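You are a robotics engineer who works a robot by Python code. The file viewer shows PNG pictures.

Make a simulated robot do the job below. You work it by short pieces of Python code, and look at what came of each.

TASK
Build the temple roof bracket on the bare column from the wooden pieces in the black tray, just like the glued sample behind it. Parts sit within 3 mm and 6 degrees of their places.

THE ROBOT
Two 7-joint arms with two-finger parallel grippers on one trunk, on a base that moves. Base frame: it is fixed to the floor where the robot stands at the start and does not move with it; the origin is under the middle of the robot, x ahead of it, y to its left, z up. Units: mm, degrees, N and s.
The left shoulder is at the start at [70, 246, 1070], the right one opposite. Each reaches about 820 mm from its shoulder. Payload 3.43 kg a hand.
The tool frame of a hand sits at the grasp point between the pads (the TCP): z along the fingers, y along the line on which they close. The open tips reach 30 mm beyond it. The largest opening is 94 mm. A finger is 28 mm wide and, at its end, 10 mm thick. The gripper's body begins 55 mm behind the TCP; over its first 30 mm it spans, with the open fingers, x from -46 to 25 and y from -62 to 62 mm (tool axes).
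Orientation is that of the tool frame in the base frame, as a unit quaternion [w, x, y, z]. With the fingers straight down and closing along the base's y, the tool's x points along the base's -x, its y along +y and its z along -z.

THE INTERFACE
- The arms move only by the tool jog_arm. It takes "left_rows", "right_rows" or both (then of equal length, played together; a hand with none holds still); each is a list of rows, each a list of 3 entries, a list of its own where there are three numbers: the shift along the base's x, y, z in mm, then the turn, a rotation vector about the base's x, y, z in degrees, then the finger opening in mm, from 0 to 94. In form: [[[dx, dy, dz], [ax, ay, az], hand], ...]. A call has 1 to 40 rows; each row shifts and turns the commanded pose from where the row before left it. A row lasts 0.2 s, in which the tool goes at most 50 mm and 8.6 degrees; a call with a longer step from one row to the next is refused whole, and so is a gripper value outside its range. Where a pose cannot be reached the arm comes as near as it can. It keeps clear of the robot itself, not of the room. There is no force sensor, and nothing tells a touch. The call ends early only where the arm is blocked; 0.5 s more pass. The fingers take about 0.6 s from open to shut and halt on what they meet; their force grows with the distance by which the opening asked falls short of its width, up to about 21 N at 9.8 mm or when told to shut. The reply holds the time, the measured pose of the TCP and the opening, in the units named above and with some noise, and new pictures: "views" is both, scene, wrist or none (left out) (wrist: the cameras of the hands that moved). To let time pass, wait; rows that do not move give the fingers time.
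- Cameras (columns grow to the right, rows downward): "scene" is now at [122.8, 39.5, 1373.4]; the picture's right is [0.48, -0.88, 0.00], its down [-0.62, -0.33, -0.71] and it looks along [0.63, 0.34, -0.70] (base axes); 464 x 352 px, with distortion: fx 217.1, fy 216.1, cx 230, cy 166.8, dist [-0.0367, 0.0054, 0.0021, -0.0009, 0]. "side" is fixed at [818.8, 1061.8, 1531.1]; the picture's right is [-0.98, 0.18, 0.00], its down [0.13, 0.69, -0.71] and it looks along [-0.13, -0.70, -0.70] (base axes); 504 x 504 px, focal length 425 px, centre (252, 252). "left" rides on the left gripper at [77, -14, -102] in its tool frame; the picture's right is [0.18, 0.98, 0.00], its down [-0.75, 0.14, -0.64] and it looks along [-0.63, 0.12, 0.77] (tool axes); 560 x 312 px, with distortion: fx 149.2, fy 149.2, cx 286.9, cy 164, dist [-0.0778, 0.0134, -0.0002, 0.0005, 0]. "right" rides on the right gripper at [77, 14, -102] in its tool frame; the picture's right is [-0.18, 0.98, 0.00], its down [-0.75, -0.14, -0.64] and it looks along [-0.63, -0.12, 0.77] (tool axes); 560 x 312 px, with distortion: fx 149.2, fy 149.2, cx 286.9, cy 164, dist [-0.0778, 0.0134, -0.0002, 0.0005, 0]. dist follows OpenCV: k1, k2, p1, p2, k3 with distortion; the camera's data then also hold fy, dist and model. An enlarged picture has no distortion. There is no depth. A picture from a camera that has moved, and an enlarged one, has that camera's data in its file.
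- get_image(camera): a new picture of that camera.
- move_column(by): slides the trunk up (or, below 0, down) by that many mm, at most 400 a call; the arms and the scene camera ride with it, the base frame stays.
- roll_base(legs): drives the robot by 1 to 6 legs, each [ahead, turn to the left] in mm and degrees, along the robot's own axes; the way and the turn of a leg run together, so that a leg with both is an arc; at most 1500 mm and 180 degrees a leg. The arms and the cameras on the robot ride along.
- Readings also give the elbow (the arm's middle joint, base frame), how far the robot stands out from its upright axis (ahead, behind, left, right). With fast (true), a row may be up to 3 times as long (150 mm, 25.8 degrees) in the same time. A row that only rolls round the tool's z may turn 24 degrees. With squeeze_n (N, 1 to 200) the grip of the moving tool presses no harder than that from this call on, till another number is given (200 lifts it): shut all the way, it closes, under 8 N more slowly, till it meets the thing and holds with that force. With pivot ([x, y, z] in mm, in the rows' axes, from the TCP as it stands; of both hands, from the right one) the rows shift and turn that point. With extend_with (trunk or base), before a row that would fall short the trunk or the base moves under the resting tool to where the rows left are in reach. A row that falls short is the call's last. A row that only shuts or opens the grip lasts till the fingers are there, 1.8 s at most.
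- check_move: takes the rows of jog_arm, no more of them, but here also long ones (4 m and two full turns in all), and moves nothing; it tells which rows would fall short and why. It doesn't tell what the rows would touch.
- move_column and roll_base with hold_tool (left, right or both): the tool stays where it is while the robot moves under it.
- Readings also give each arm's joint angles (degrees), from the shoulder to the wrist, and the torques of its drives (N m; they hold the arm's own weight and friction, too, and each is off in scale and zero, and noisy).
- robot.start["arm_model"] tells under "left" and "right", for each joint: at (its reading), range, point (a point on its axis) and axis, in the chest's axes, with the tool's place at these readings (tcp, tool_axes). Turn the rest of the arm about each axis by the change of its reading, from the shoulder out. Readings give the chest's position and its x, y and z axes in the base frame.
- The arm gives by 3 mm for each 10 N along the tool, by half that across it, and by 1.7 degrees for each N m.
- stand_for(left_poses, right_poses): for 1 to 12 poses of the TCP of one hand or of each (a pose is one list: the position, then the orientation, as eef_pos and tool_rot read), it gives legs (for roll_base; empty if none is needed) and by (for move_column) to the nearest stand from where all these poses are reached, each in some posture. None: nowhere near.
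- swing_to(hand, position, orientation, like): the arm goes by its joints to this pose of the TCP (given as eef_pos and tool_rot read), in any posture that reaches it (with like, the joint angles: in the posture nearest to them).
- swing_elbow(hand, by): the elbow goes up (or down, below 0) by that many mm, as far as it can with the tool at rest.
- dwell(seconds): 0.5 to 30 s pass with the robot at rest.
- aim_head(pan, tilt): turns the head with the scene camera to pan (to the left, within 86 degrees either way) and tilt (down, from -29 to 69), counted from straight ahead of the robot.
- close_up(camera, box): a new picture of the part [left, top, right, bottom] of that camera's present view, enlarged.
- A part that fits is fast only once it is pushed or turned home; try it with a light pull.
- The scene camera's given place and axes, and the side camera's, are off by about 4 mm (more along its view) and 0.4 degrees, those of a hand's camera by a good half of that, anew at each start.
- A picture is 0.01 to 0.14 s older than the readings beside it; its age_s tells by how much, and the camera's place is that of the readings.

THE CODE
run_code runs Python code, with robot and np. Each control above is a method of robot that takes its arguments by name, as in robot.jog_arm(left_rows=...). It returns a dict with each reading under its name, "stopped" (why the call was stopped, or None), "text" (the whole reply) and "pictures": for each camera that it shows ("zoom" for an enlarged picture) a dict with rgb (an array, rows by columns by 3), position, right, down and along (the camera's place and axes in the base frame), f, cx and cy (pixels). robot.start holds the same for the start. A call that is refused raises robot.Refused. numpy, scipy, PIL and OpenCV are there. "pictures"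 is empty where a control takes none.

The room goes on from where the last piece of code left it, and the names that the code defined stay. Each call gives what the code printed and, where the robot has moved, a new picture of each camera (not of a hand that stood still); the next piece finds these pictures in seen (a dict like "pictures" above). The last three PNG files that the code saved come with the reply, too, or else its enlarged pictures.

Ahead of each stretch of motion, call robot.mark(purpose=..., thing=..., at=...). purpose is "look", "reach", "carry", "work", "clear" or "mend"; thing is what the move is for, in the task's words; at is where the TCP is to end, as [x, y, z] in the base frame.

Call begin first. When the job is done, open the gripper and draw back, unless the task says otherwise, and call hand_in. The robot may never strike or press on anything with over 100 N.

Request:
begin()

```text
The code runs in /workdir/runs/start0.
time_s: 0.0
left_eef_pos: [333.4, 482.9, 1083.5]
left_tool_rot: [0.0, 0.001, 1.0, 0.001]
left_width: 94.3
left_joint angles: [168.0, -11.1, -52.7, 110.0, 42.0, -85.8, -32.1]
left_joint torques: [9.8, -5.33, -4.15, -5.83, -0.11, 0.29, -0.12]
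left_elbow: [144.4, 208.7, 1348.5]
right_eef_pos: [355.9, 36.1, 1031.4]
right_tool_rot: [0.0, 0.0, 1.0, 0.0]
right_width: 94.0
right_joint angles: [168.4, -5.9, 46.0, 104.6, 16.0, -74.5, 69.1]
right_joint torques: [8.72, 7.76, 0.66, -7.52, 0.0, 0.04, 0.0]
right_elbow: [148.6, -193.8, 1345.0]
trunk travel left (down, up): [-650.0, 190.0]
robot x, y, heading: [0.1, -2.3, -0.2]
stands out: [413.0, 272.0, 546.0, 309.0]
chest position: [0.1, 0.0, 1069.7]
chest axes: [[1.0, 0.0, -0.0001], [0.0, 1.0, -0.0001], [0.0001, 0.0001, 1.0]]
head pan, tilt: [28.4, 44.5]
at 0 s; pictures: scene, right, left, side
```

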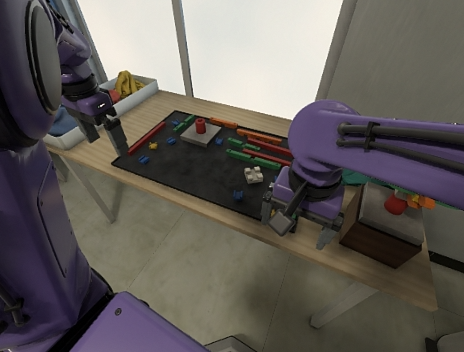

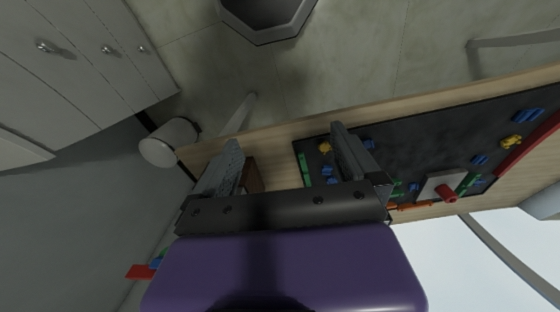

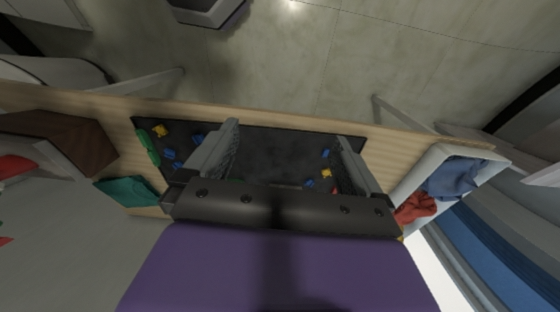

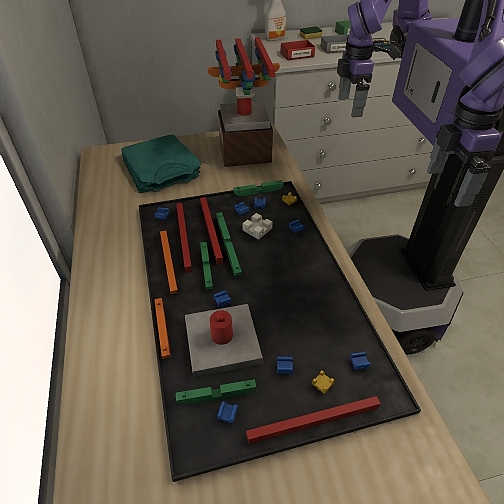

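```python
import numpy as np, cv2, os, json
from PIL import Image
print(robot.start.keys())
print({k:(v if k!='rgb' else v.shape) for k,v in robot.start['pictures']['side'].items()})
print(robot.start['arm_model'])
r=robot.close_up(camera='side',box=[195,25,295,125])
print(r['text'])
z=r['pictures']['zoom']; print({k:(v if k!='rgb' else v.shape) for k,v in z.items()})
```

```text
dict_keys(['stopped', 'text', 'time_s', 'left_eef_pos', 'left_tool_rot', 'left_width', 'left_joint angles', 'left_joint torques', 'left_elbow', 'right_eef_pos', 'right_tool_rot', 'right_width', 'right_joint angles', 'right_joint torques', 'right_elbow', 'trunk travel left (down, up)', 'robot x, y, heading', 'stands out', 'chest position', 'chest axes', 'head pan, tilt', 'pictures', 'arm_model'])
{'position': array([ 818.8, 1061.8, 1531.1]), 'right': array([-0.9831,  0.1829,  0.    ]), 'down': array([ 0.1282,  0.6891, -0.7133]), 'along': array([-0.1304, -0.7012, -0.7009]), 'f': 424.7, 'cx': 252.0, 'cy': 252.0, 'age_s': 0.051, 'rgb': (504, 504, 3)}
{'left': {'at': [168.03, -11.15, -52.67, 109.98, 42.01, -85.79, -32.15], 'range': [[-66.0, 170.0], [-23.0, 147.0], [-147.0, 147.0], [2.0, 144.0], [-164.0, 164.0], [-164.0, 164.0], [-172.0, 172.0]], 'point': [[69.9, 176.9, 0.1], [69.9, 246.1, 0.1], [87.6, 229.3, 83.5], [147.4, 213.3, 278.7], [214.8, 301.3, 273.1], [332.6, 483.1, 203.9], [332.6, 483.1, 148.9]], 'axis': [[0.0, -1.0, -0.0001], [-0.9783, 0.0, 0.2074], [-0.2035, 0.1935, -0.9598], [-0.7536, 0.5949, 0.2797], [-0.5179, -0.7994, 0.3046], [0.4604, -0.7335, 0.5001], [-0.0004, -0.0004, 1.0]], 'slides': [False, False, False, False, False, False, False], 'tcp': [332.7, 483.2, 13.9], 'tool_axes': [[-1.0, 0.0002, -0.0004], [0.0002, 1.0, 0.0004], [0.0004, 0.0004, -1.0]]}, 'right': {'at': [168.43, -5.89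, 46.01, 104.61, 16.03, -74.5, 69.14], 'range': [[-66.0, 170.0], [-23.0, 147.0], [-147.0, 147.0], [2.0, 144.0], [-164.0, 164.0], [-164.0, 164.0], [-172.0, 172.0]], 'point': [[69.9, -177.2, 0.0], [69.9, -246.4, 0.0], [87.2, -237.5, 84.7], [147.4, -195.5, 275.9], [221.6, -115.9, 254.1], [356.7, 35.8, 151.7], [356.7, 35.8, 96.7]], 'axis': [[0.0, -1.0, -0.0001], [0.9797, 0.0, -0.2005], [0.1995, 0.1024, 0.9745], [-0.7192, 0.6908, 0.0746], [0.5938, 0.6668, -0.4504], [0.8092, -0.3083, -0.5001], [0.0001, 0.0001, -1.0]], 'slides': [False, False, False, False, False, False, False], 'tcp': [356.7, 35.8, -38.3], 'tool_axes': [[-1.0, 0.0, -0.0001], [0.0, 1.0, 0.0001], [0.0001, 0.0001, -1.0]]}}
5.04 times; it has an f, cx and cy of its own
{'position': array([ 818.8, 1061.8, 1531.1]), 'right': array([-0.9831,  0.1829,  0.    ]), 'down': array([ 0.1282,  0.6891, -0.7133]), 'along': array([-0.1304, -0.7012, -0.7009]), 'f': 2140.7, 'cx': 287.3, 'cy': 1144.1, 'age_s': 0.051, 'rgb': (504, 504, 3)}
at 0 s; pictures: 002_zoom.png
```

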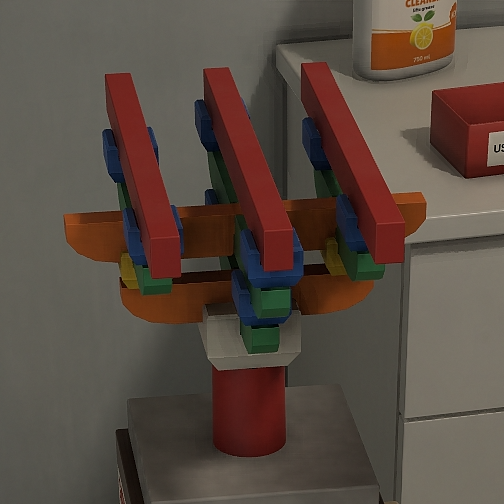

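```python
Z={}
def zoom(cam,box,name):
    r=robot.close_up(camera=cam,box=box)
    z=r['pictures']['zoom']; Z[name]=z
    return z
def save(img,name,scale=1):
    im=Image.fromarray(img)
    if scale!=1: im=im.resize((int(im.width*scale),int(im.height*scale)),Image.LANCZOS)
    im.save(name)
print(os.getcwd())
for n,b in dict(a=[140,180,240,280],b=[220,165,320,265],c=[145,275,265,395]).items():
    z=zoom('side',b,n); save(z['rgb'],f's_{n}.png',2)
```

```text
/workdir/runs/start0
at 0 s; pictures: s_a.png, s_b.png, s_c.png
```

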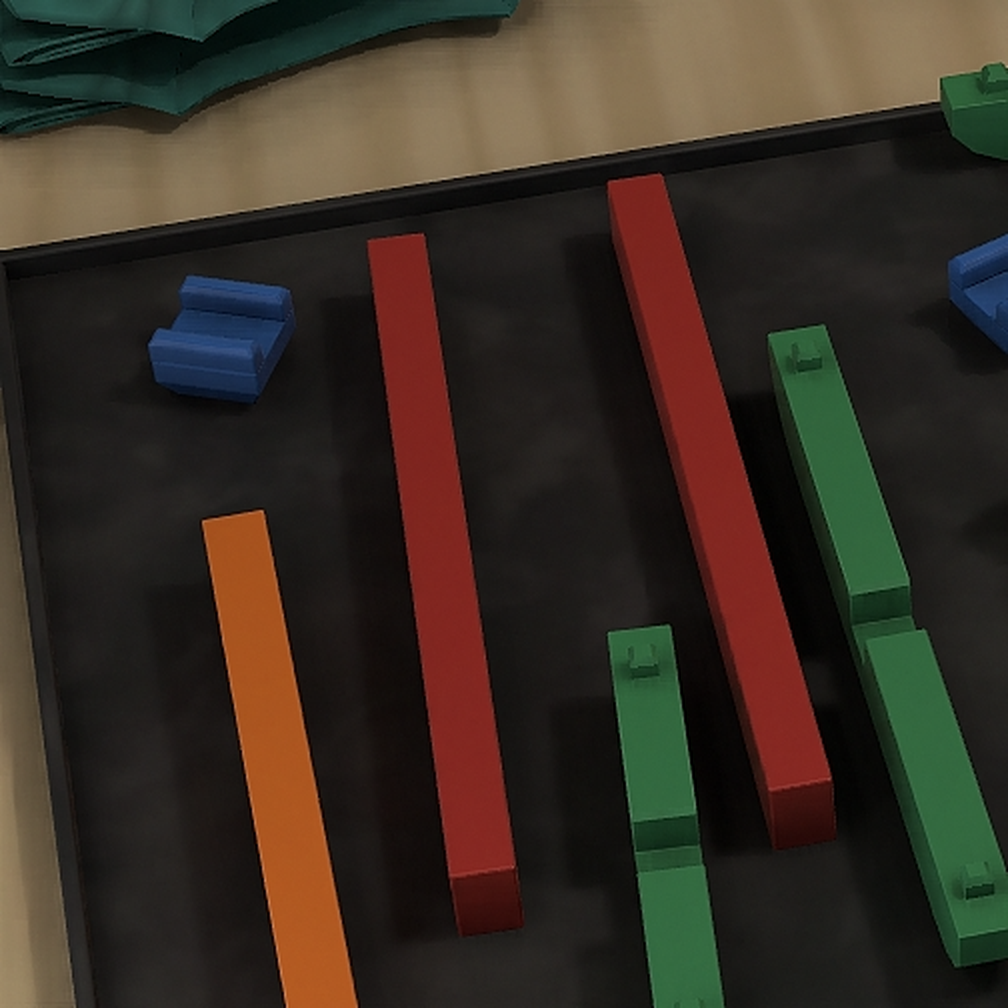

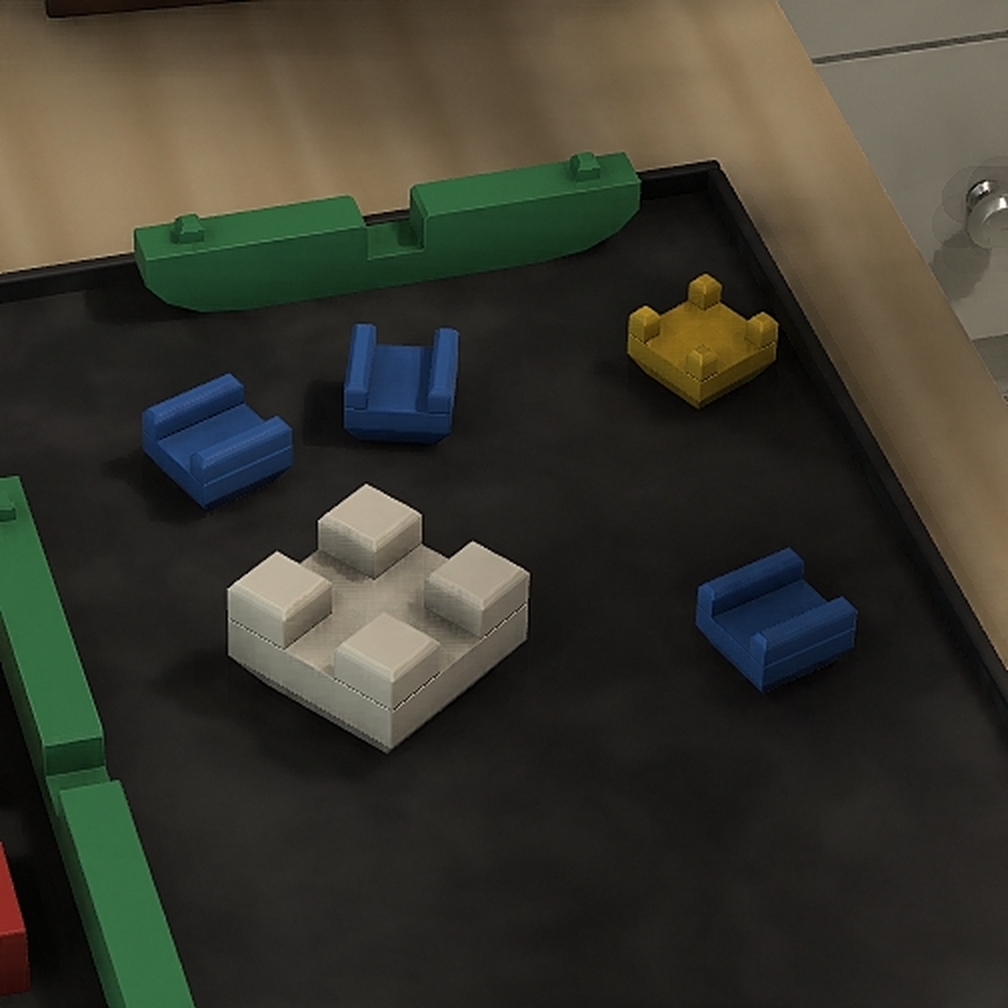

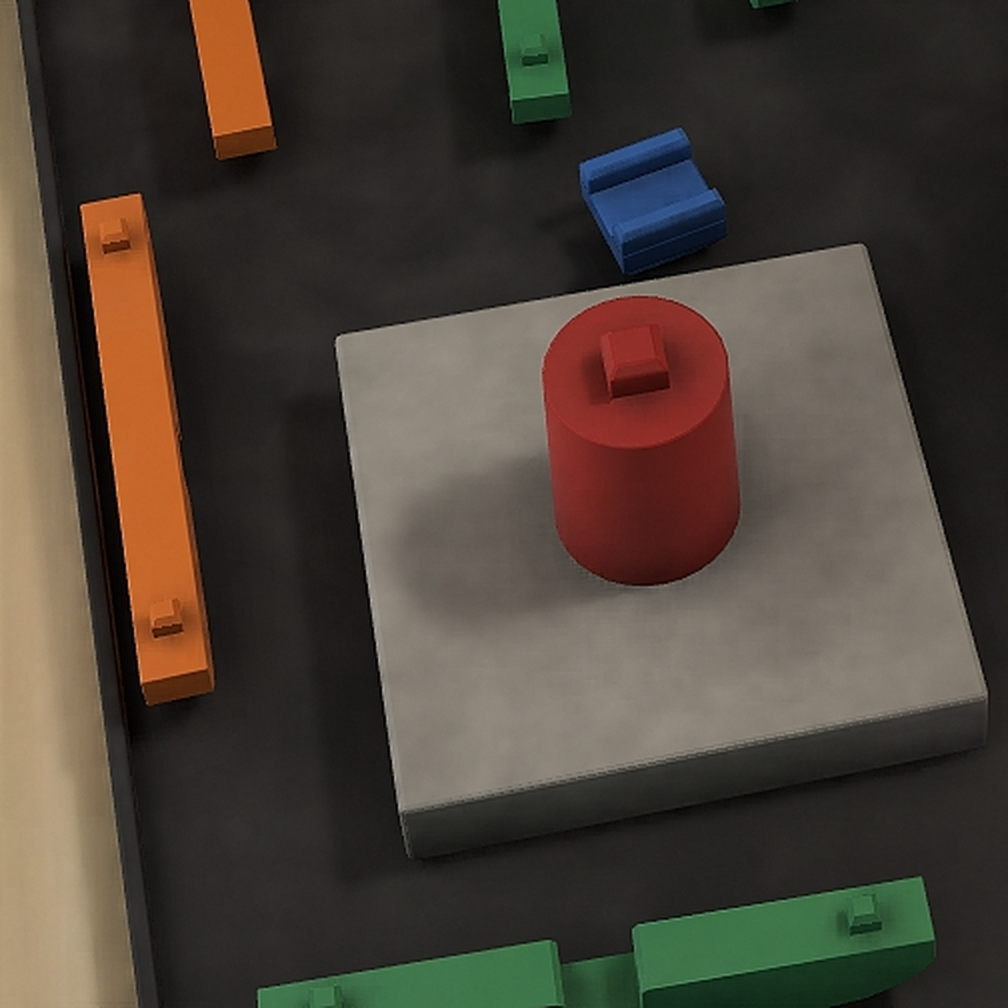

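```python
for n,b in dict(d=[165,345,265,445],e=[265,335,385,455],f=[203,33,287,117]).items():
    z=zoom('side',b,n); save(z['rgb'],f's_{n}.png',2)
```

```text
at 0 s; pictures: s_d.png, s_e.png, s_f.png
```

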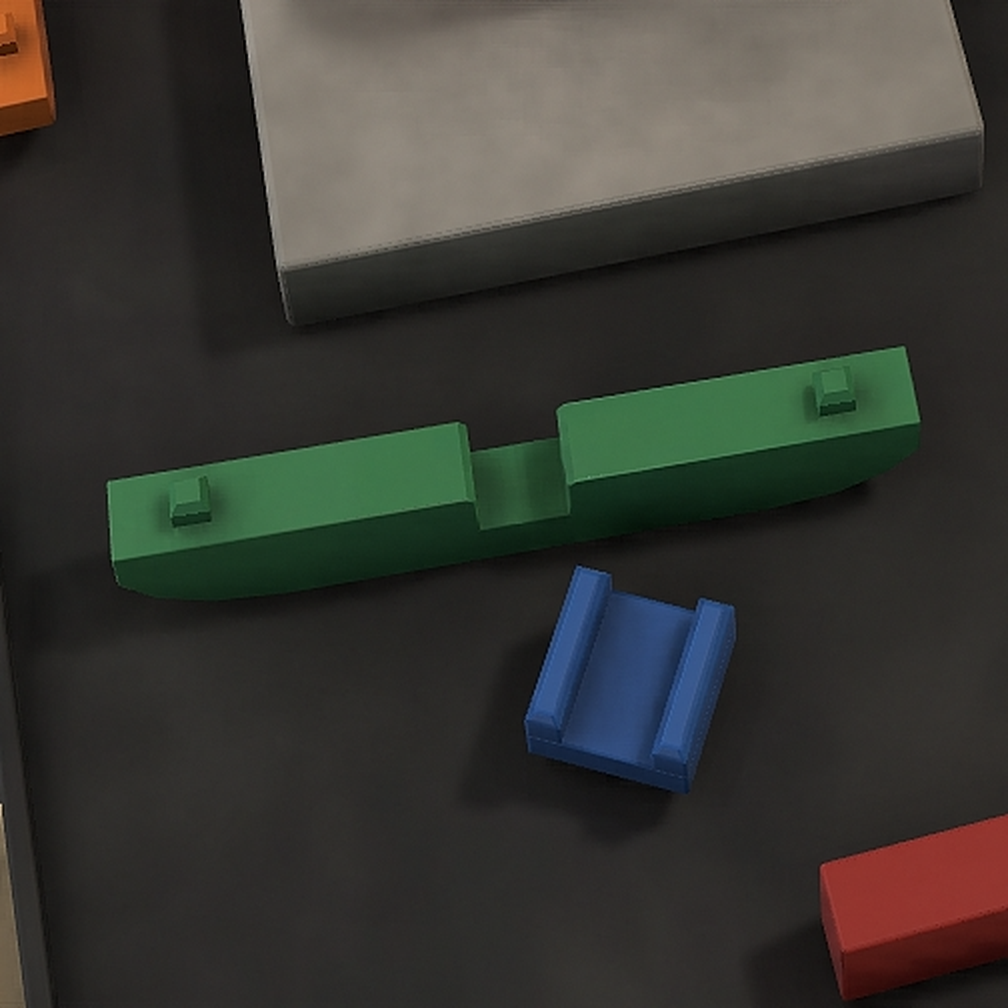

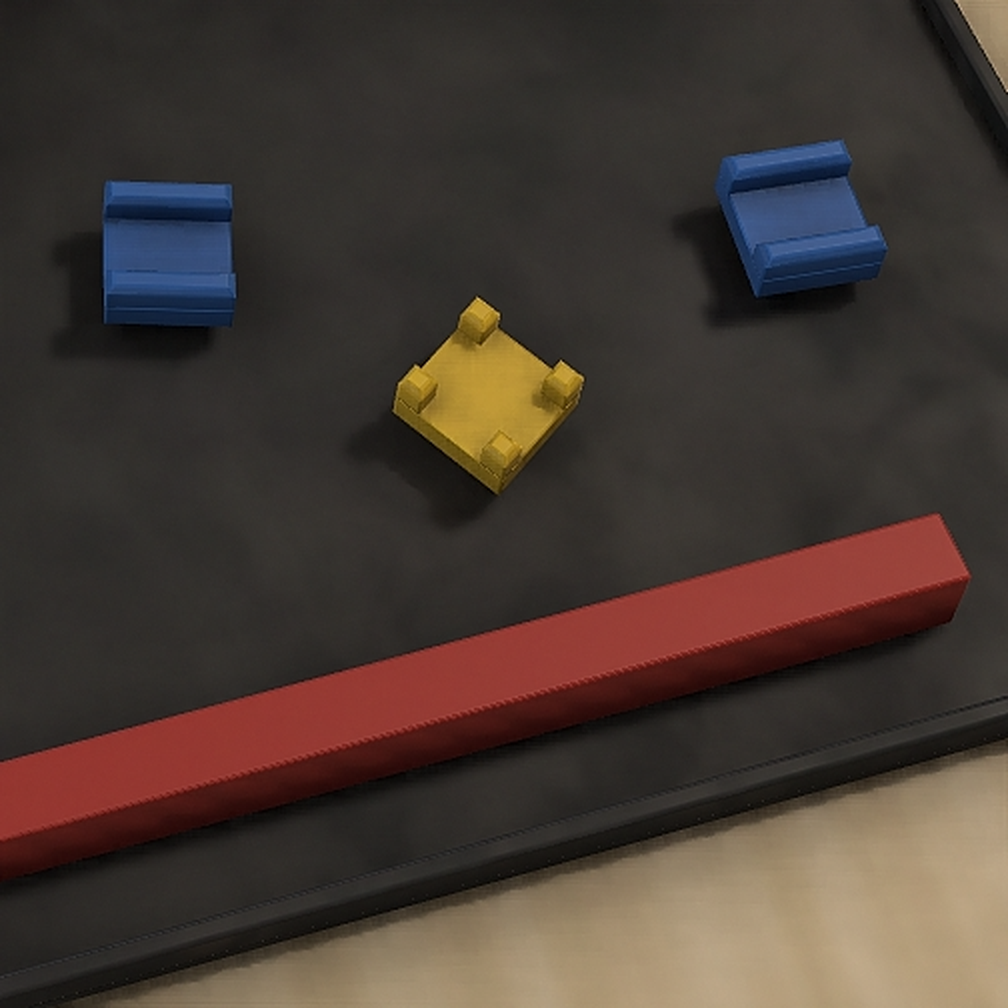

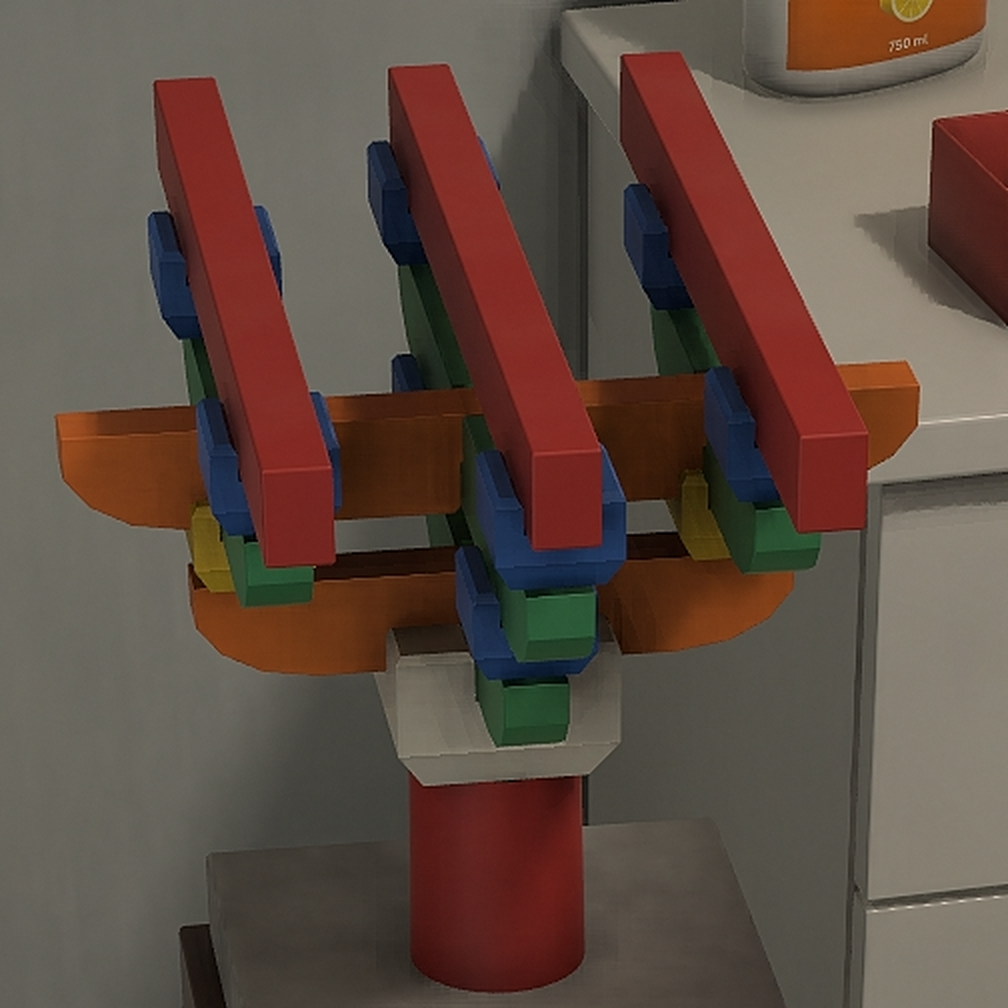

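```python
for n,b in dict(g=[110,100,220,183],h=[195,105,315,196],i=[350,150,464,237]).items():
    z=zoom('scene',b,n); save(z['rgb'],f's_{n}.png',2)
```

```text
at 0 s; pictures: s_g.png, s_h.png, s_i.png
```

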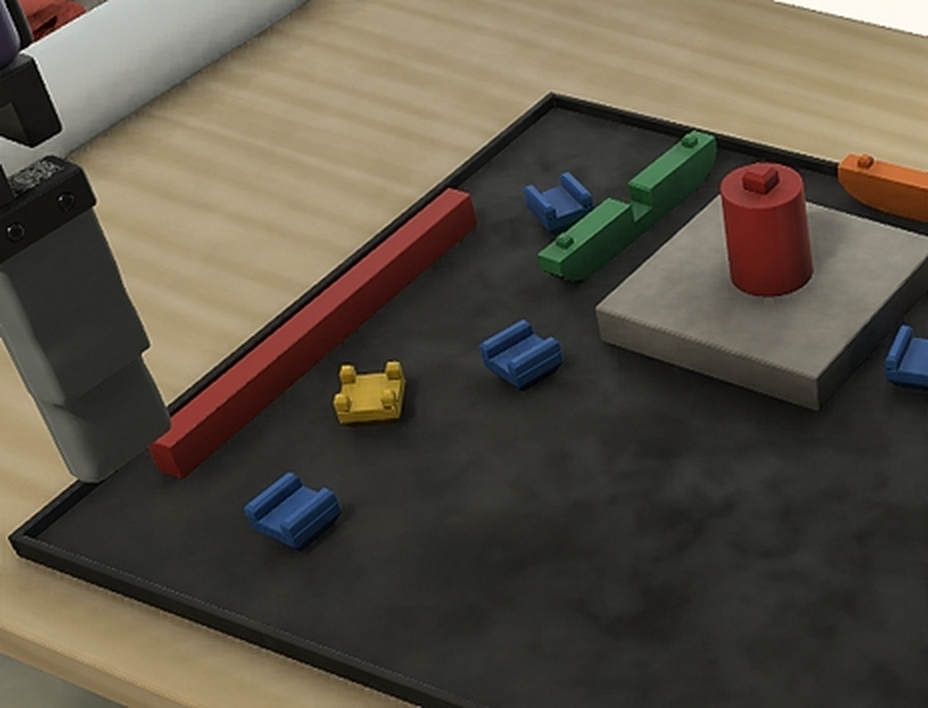

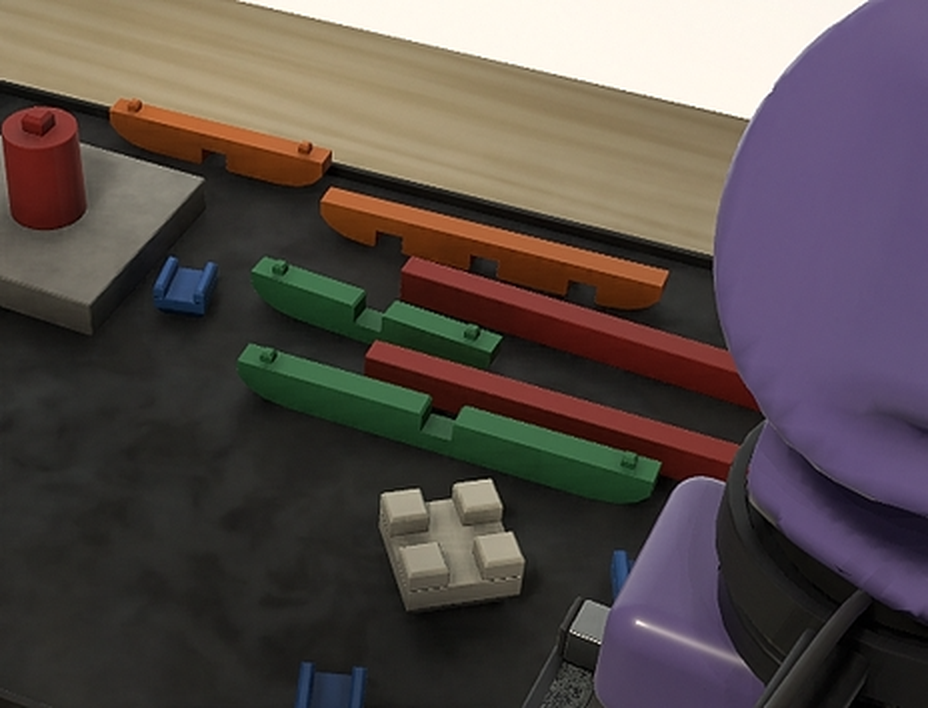

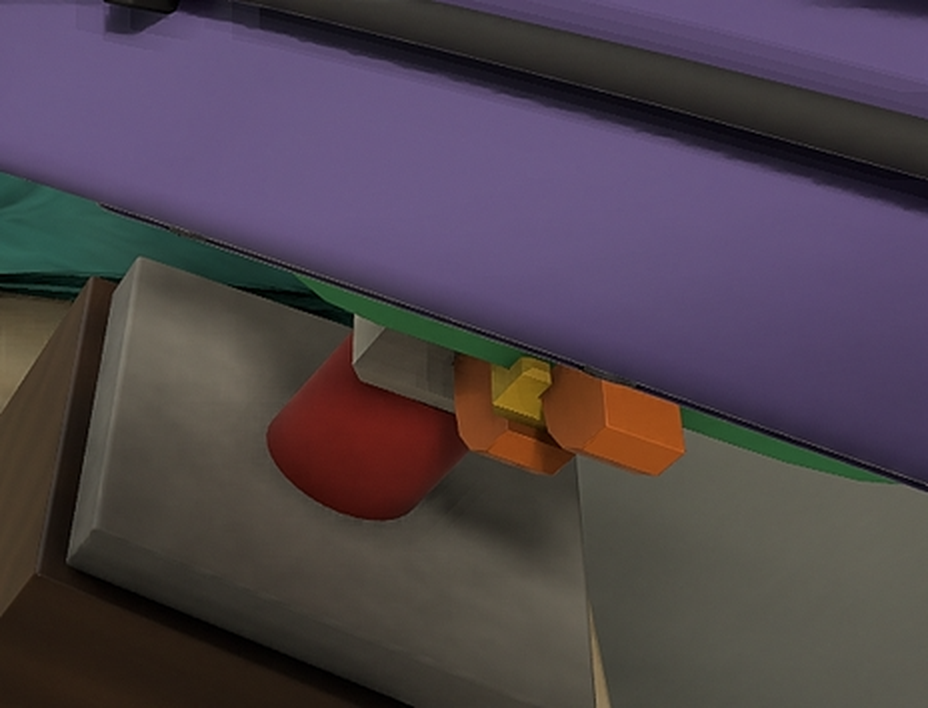

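```python
from scipy.spatial.transform import Rotation as Rot
from scipy.optimize import least_squares
np.set_printoptions(precision=2,suppress=True,linewidth=160)
def camR(c):
    R=np.array([c['right'],c['down'],c['along']],float)
    u,s,v=np.linalg.svd(R); return u@v
def ray(c,uv):
    d=np.array([(uv[0]-c['cx'])/c['f'],(uv[1]-c['cy'])/c.get('fy',c['f']),1.])
    d=camR(c).T@d; return np.array(c['position'],float),d/np.linalg.norm(d)
def proj(c,P):
    Q=(np.atleast_2d(P)-c['position'])@camR(c).T
    return np.stack([Q[:,0]/Q[:,2]*c['f']+c['cx'],Q[:,1]/Q[:,2]*c.get('fy',c['f'])+c['cy']],1)
def tri(obs):
    A=np.zeros((3,3));b=np.zeros(3);rs=[]
    for c,uv in obs:
        o,d=ray(c,uv);M=np.eye(3)-np.outer(d,d);A+=M;b+=M@o;rs.append((o,M))
    p=np.linalg.solve(A,b);return p,[np.linalg.norm(M@(p-o)) for o,M in rs]
def onz(c,uv,z):
    o,d=ray(c,uv);return o+d*(z-o[2])/d[2]
h=lambda *a:np.array(a)/2
for n in 'ghi': print({k:v for k,v in Z[n].items() if k!='rgb'})
print({k:v for k,v in robot.start['pictures']['scene'].items() if k!='rgb'})
print({k:v for k,v in robot.start['pictures']['left'].items() if k!='rgb'})
pts={
'plate_near_left':[('c',h(985,692)),('g',h(598,310))],
'plate_near_right':[('c',h(865,244)),('g',h(819,378))],
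'plate_near_right2':[('c',h(865,244)),('h',h(90,305))],
'plate_far_right':[('c',h(336,336)),('h',h(205,179))],
'coltop':[('c',h(632,344)),('g',h(761,174))],
'gM_c1':[('d',h(920,421)),('g',h(538,254))],
'gM_c2':[('d',h(905,347)),('g',h(561,265))],
'gM_c3':[('d',h(108,482)),('g',h(716,137))],
'gM_c4':[('d',h(114,561)),('g',h(697,130))],
'red_c1':[('e',h(969,576)),('g',h(150,447))],
'red_c2':[('e',h(939,514)),('g',h(173,457))],
'red_c1b':[('e',h(951,620)),('g',h(158,468))],
'oL':[('a',h(203,520)),('h',h(669,270))],
'oL2':[('a',h(263,510)),('h',h(666,285))],
'gL':[('a',h(768,333)),('h',h(661,462))],
'gL2':[('a',h(825,325)),('h',h(658,477))],
}
for k,v in pts.items():
    p,e=tri([(Z[n],uv) for n,uv in v]);print(k,p,np.round(e,1))
```

```text
{'position': array([ 122.8,   39.5, 1373.4]), 'right': array([ 0.48, -0.88,  0.  ]), 'down': array([-0.62, -0.33, -0.71]), 'along': array([ 0.63,  0.34, -0.7 ]), 'f': 902.2, 'cx': 505.4, 'cy': 285.1, 'age_s': 0.043}
{'position': array([ 122.8,   39.5, 1373.4]), 'right': array([ 0.48, -0.88,  0.  ]), 'down': array([-0.62, -0.33, -0.71]), 'along': array([ 0.63,  0.34, -0.7 ]), 'f': 832.5, 'cx': 134.5, 'cy': 241.2, 'age_s': 0.043}
{'position': array([ 122.8,   39.5, 1373.4]), 'right': array([ 0.48, -0.88,  0.  ]), 'down': array([-0.62, -0.33, -0.71]), 'along': array([ 0.63,  0.34, -0.7 ]), 'f': 820.9, 'cx': -459.7, 'cy': 73.7, 'age_s': 0.043}
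{'position': array([ 122.8,   39.5, 1373.4]), 'right': array([ 0.48, -0.88,  0.  ]), 'down': array([-0.62, -0.33, -0.71]), 'along': array([ 0.63,  0.34, -0.7 ]), 'f': 217.1, 'cx': 230.0, 'cy': 166.8, 'fy': 216.1, 'dist': array([-0.04,  0.01,  0.  , -0.  ,  0.  ]), 'model': 'radial', 'age_s': 0.043}
{'position': array([ 255.5,  468.1, 1185.5]), 'right': array([-0.18,  0.98, -0.  ]), 'down': array([0.75, 0.14, 0.64]), 'along': array([ 0.63,  0.12, -0.77]), 'f': 149.2, 'cx': 286.9, 'cy': 164.0, 'fy': 149.2, 'dist': array([-0.08,  0.01, -0.  ,  0.  ,  0.  ]), 'model': 'radial', 'age_s': 0.026}
plate_near_left [716.06 616.08 788.27] [1.1 1.1]
plate_near_right [721.06 478.09 789.36] [2.1 2.1]
plate_near_right2 [720.77 478.73 789.66] [1.6 1.6]
plate_far_right [859.6  483.76 789.49] [0.9 0.9]
coltop [787.49 549.67 854.07] [0.3 0.3]
gM_c1 [740.18 676.64 790.01] [1.3 1.3]
gM_c2 [739.83 660.4  788.24] [1.2 1.2]
gM_c3 [890.05 660.73 789.63] [1.5 1.5]
gM_c4 [890.4  675.85 789.59] [2.2 2.2]
red_c1 [521.62 747.88 783.54] [1.8 1.8]
red_c2 [522.13 732.73 782.77] [1.7 1.7]
red_c1b [522.88 750.36 767.67] [1.4 1.4]
oL [903.7  202.63 792.  ] [0.9 0.9]
oL2 [888.85 199.99 791.58] [1.8 1.8]
gL [750.01 154.35 791.99] [0.3 0.3]
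gL2 [735.52 152.7  792.99] [2.2 2.2]
at 0 s; pictures: none, as the robot has not moved
```

```python
np.set_printoptions(precision=3,suppress=True,linewidth=160)
S0=robot.start['pictures']
side=S0['side']
for n,uv in dict(e1=(283,136),e2=(480,500),far1=(81,148),far2=(41,500),t1=(292,181),t2=(420,409),t3=(172,479),t4=(139,205)).items():
    print(n,onz(side,uv,762))
z=zoom('side',[300,130,504,380],'rob'); save(z['rgb'],'rob.png',2)
z=zoom('right',[150,0,400,140],'rb'); save(z['rgb'],'rb.png',2)
z=zoom('left',[100,0,450,195],'lb'); save(z['rgb'],'lb.png',2)
```

```text
e1 [ 458.318 -269.577  762.   ]
e2 [417.277 923.688 762.   ]
far1 [1160.824 -317.286  762.   ]
far2 [1116.743  793.567  762.   ]
t1 [495.568   5.07  762.   ]
t2 [442.502 763.477 762.   ]
t3 [906.419 800.703 762.   ]
t4 [963.432  40.221 762.   ]
at 0 s; pictures: rob.png, rb.png, lb.png
```

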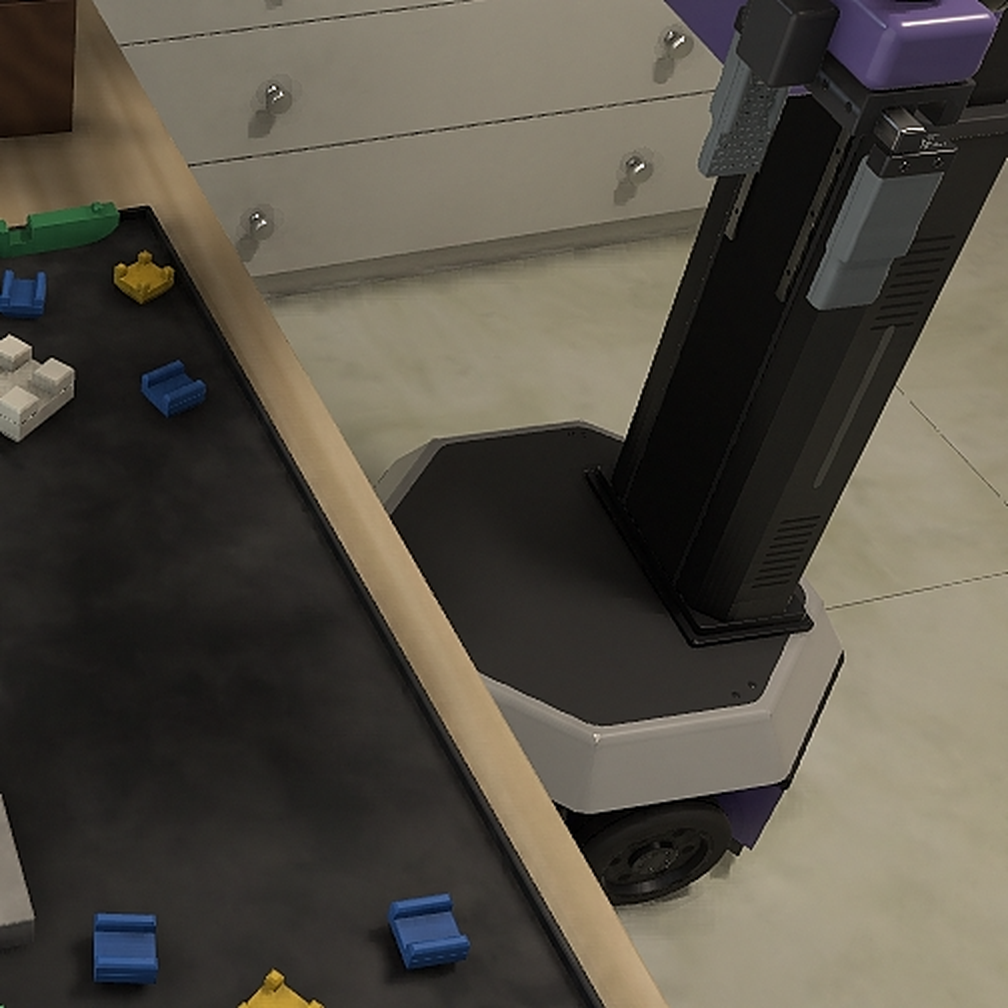

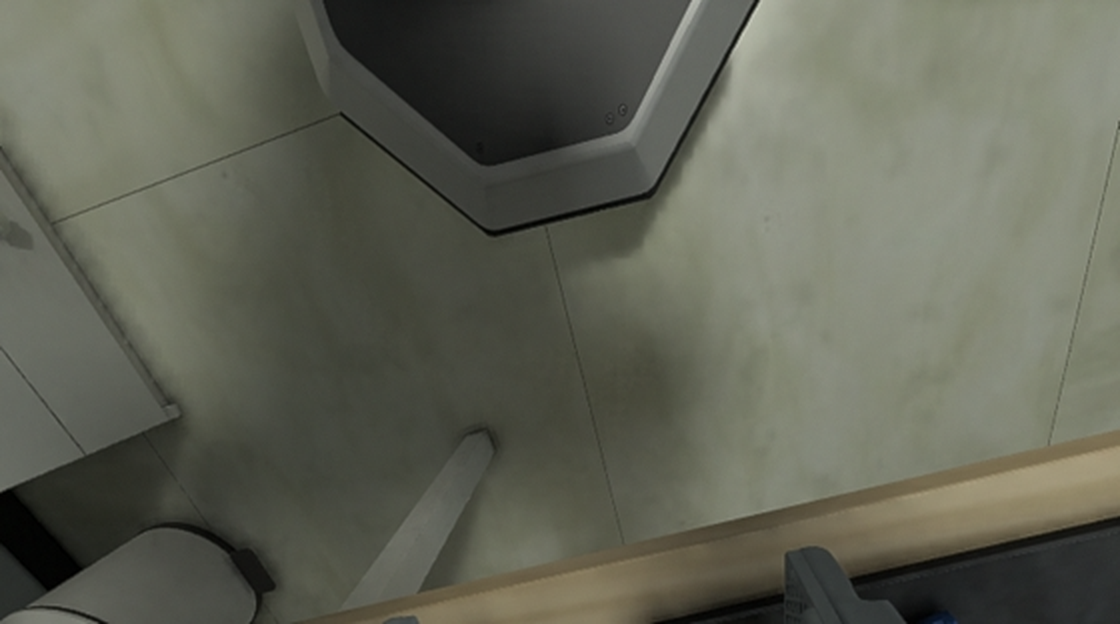

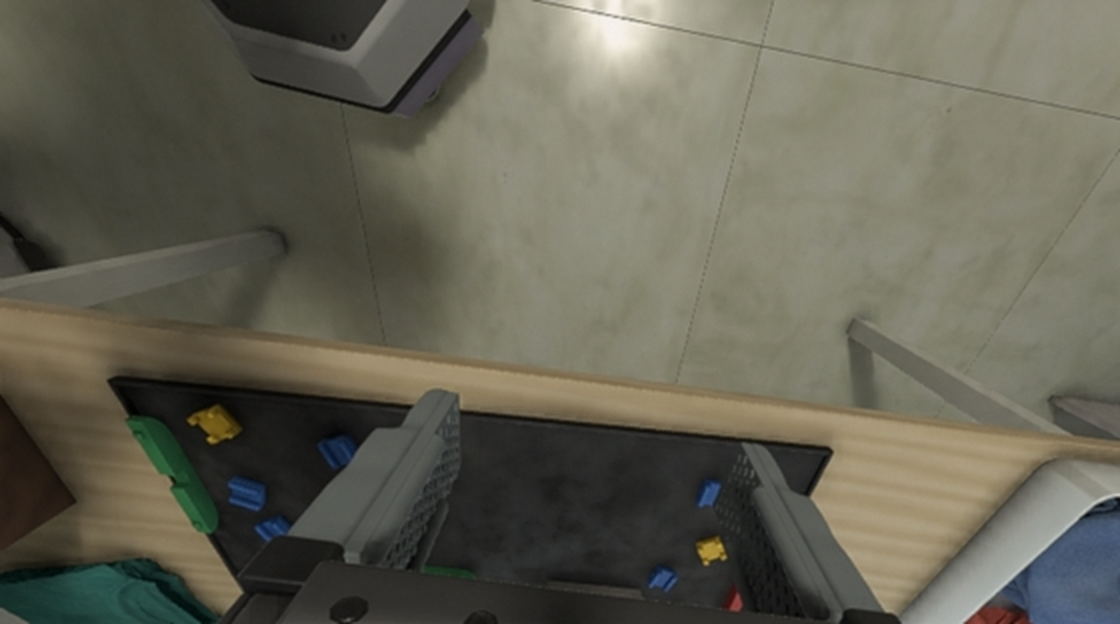

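```python
print('legR',onz(Z['rb'],h(480,438),0),onz(Z['lb'],h(275,243),0),'legL',onz(Z['lb'],h(855,328),0))
print('base front',tri([(Z['rb'],h(654,195)),(Z['lb'],h(388,112))]),tri([(Z['rb'],h(493,235)),(Z['lb'],h(252,76))]))
z=zoom('side',[370,0,504,134],'chest'); save(z['rgb'],'chest.png',2)
z=zoom('right',[80,140,280,312],'rs'); save(z['rgb'],'rs.png',2)
z=zoom('left',[0,90,160,280],'ls'); save(z['rgb'],'ls.png',2)
```

```text
legR [ 515.118 -240.631    0.   ] [ 525.605 -251.709    0.   ] legL [ 446.719 1188.269    0.   ]
base front (array([251.058, 105.726, 189.075]), [np.float64(2.3713321270436096), np.float64(2.371332127043531)]) (array([249.593, -94.837, 208.18 ]), [np.float64(3.9462867744547276), np.float64(3.946286774454757)])
at 0 s; pictures: chest.png, rs.png, ls.png
```

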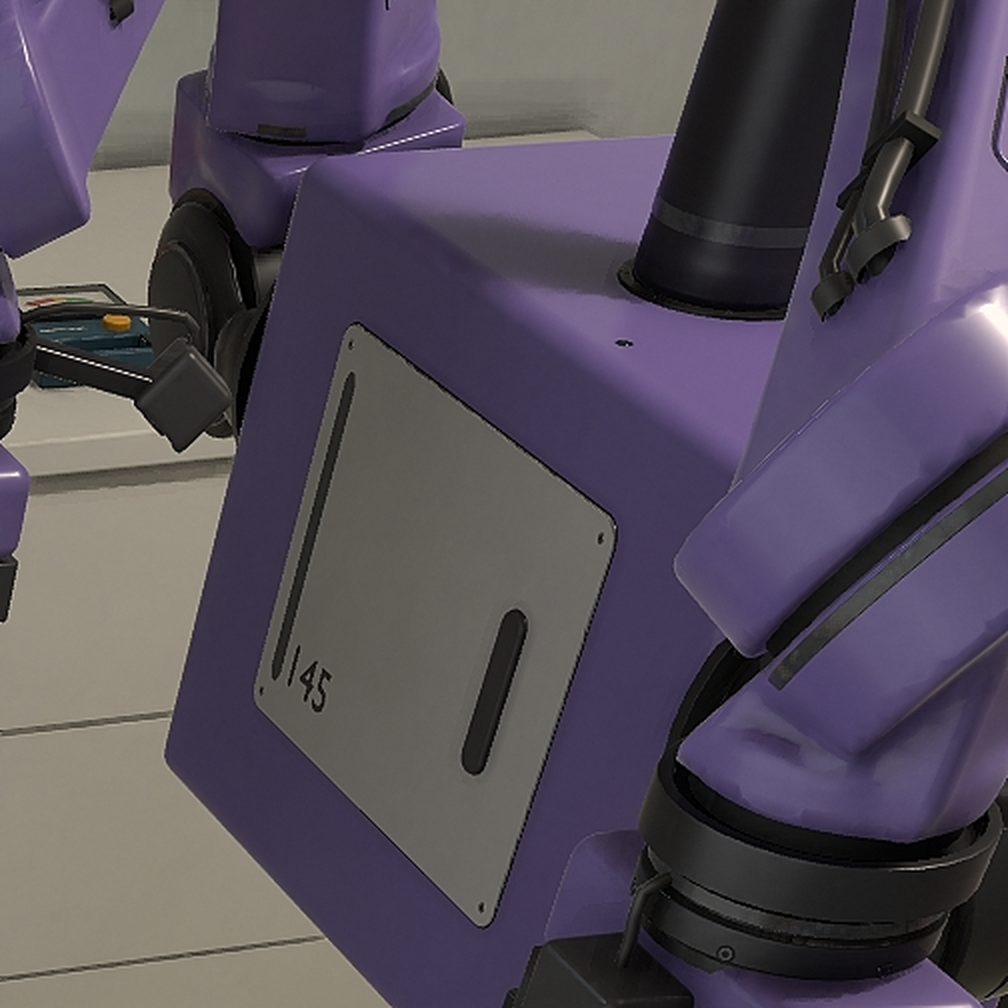

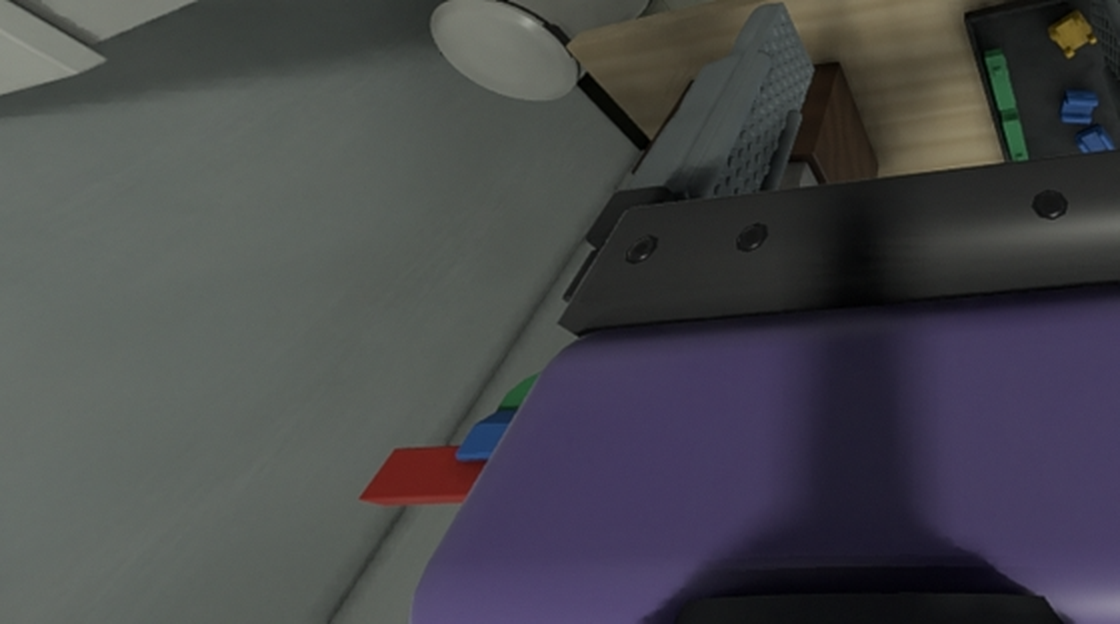

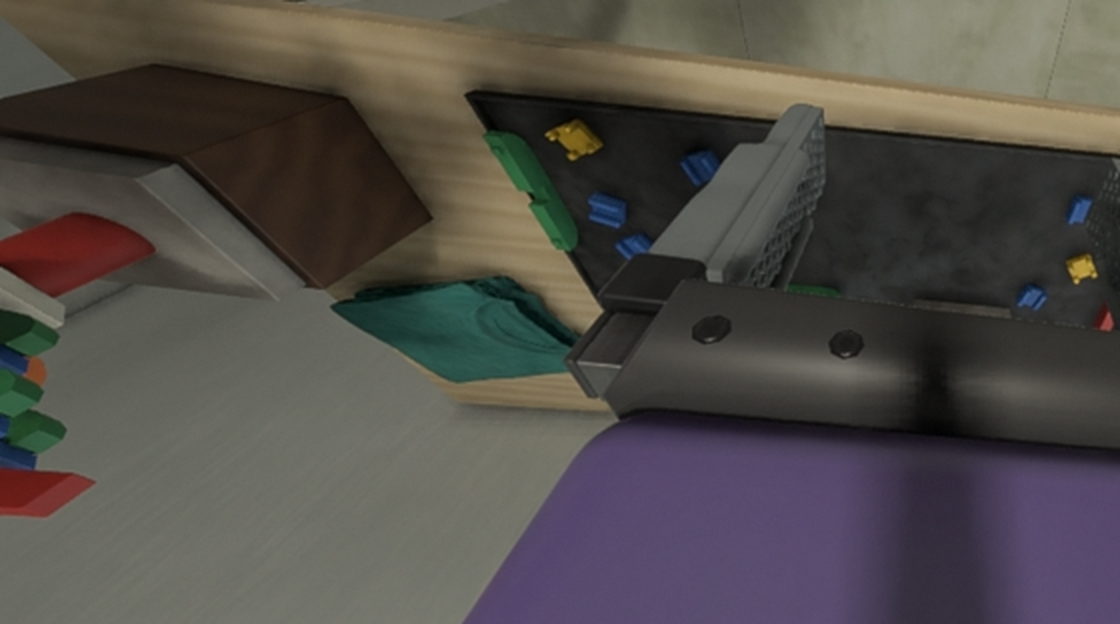

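```python
import pickle
for y in (-150,-130): print(y,[ (lambda o,d:o+d*(y-o[1])/d[1])(*ray(Z['chest'],uv)) for uv in (h(305,160),h(165,760))])
def mosaic_side(x0,y0,nx,ny):
    big=np.zeros((504*ny,504*nx,3),np.uint8)
    for j in range(ny):
        for i in range(nx):
            z=robot.close_up(camera='side',box=[x0+84*i,y0+84*j,x0+84*(i+1),y0+84*(j+1)])['pictures']['zoom']
            big[504*j:504*(j+1),504*i:504*(i+1)]=z['rgb']
            if i==0 and j==0: c=dict(z)
    c['rgb']=big; c['cam']='side'; return c
M0=mosaic_side(110,160,4,4)
print({k:v for k,v in M0.items() if k!='rgb'})
SC0=[]
for j in range(3):
    for i in range(3):
        b=[105+66*i,100+45*j,105+66*i+78,100+45*j+59]
        z=robot.close_up(camera='scene',box=b)['pictures']['zoom']; z['cam']='scene'; SC0.append(z)
save(M0['rgb'],'m0.png',0.6)
def sheet(ims,nx):
    H=max(i.shape[0] for i in ims);W=max(i.shape[1] for i in ims);ny=(len(ims)+nx-1)//nx
    o=np.zeros((H*ny,W*nx,3),np.uint8)
    for k,i in enumerate(ims): o[k//nx*H:k//nx*H+i.shape[0],k%nx*W:k%nx*W+i.shape[1]]=i
    return o
save(sheet([z['rgb'] for z in SC0],3),'sc0.png')
pickle.dump((Z,M0,SC0),open('p0.pkl','wb'))
```

```text
-150 [array([ 136.622, -150.   , 1154.003]), array([ 135.005, -150.   ,  919.111])]
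-130 [array([ 147.881, -130.   , 1160.227]), array([ 146.291, -130.   ,  929.212])]
{'position': array([ 818.8, 1061.8, 1531.1]), 'right': array([-0.983,  0.183,  0.   ]), 'down': array([ 0.128,  0.689, -0.713]), 'along': array([-0.13 , -0.701, -0.701]), 'f': 2548.5, 'cx': 852.0, 'cy': 552.0, 'age_s': 0.051, 'cam': 'side'}
at 0 s; pictures: m0.png, sc0.png
```

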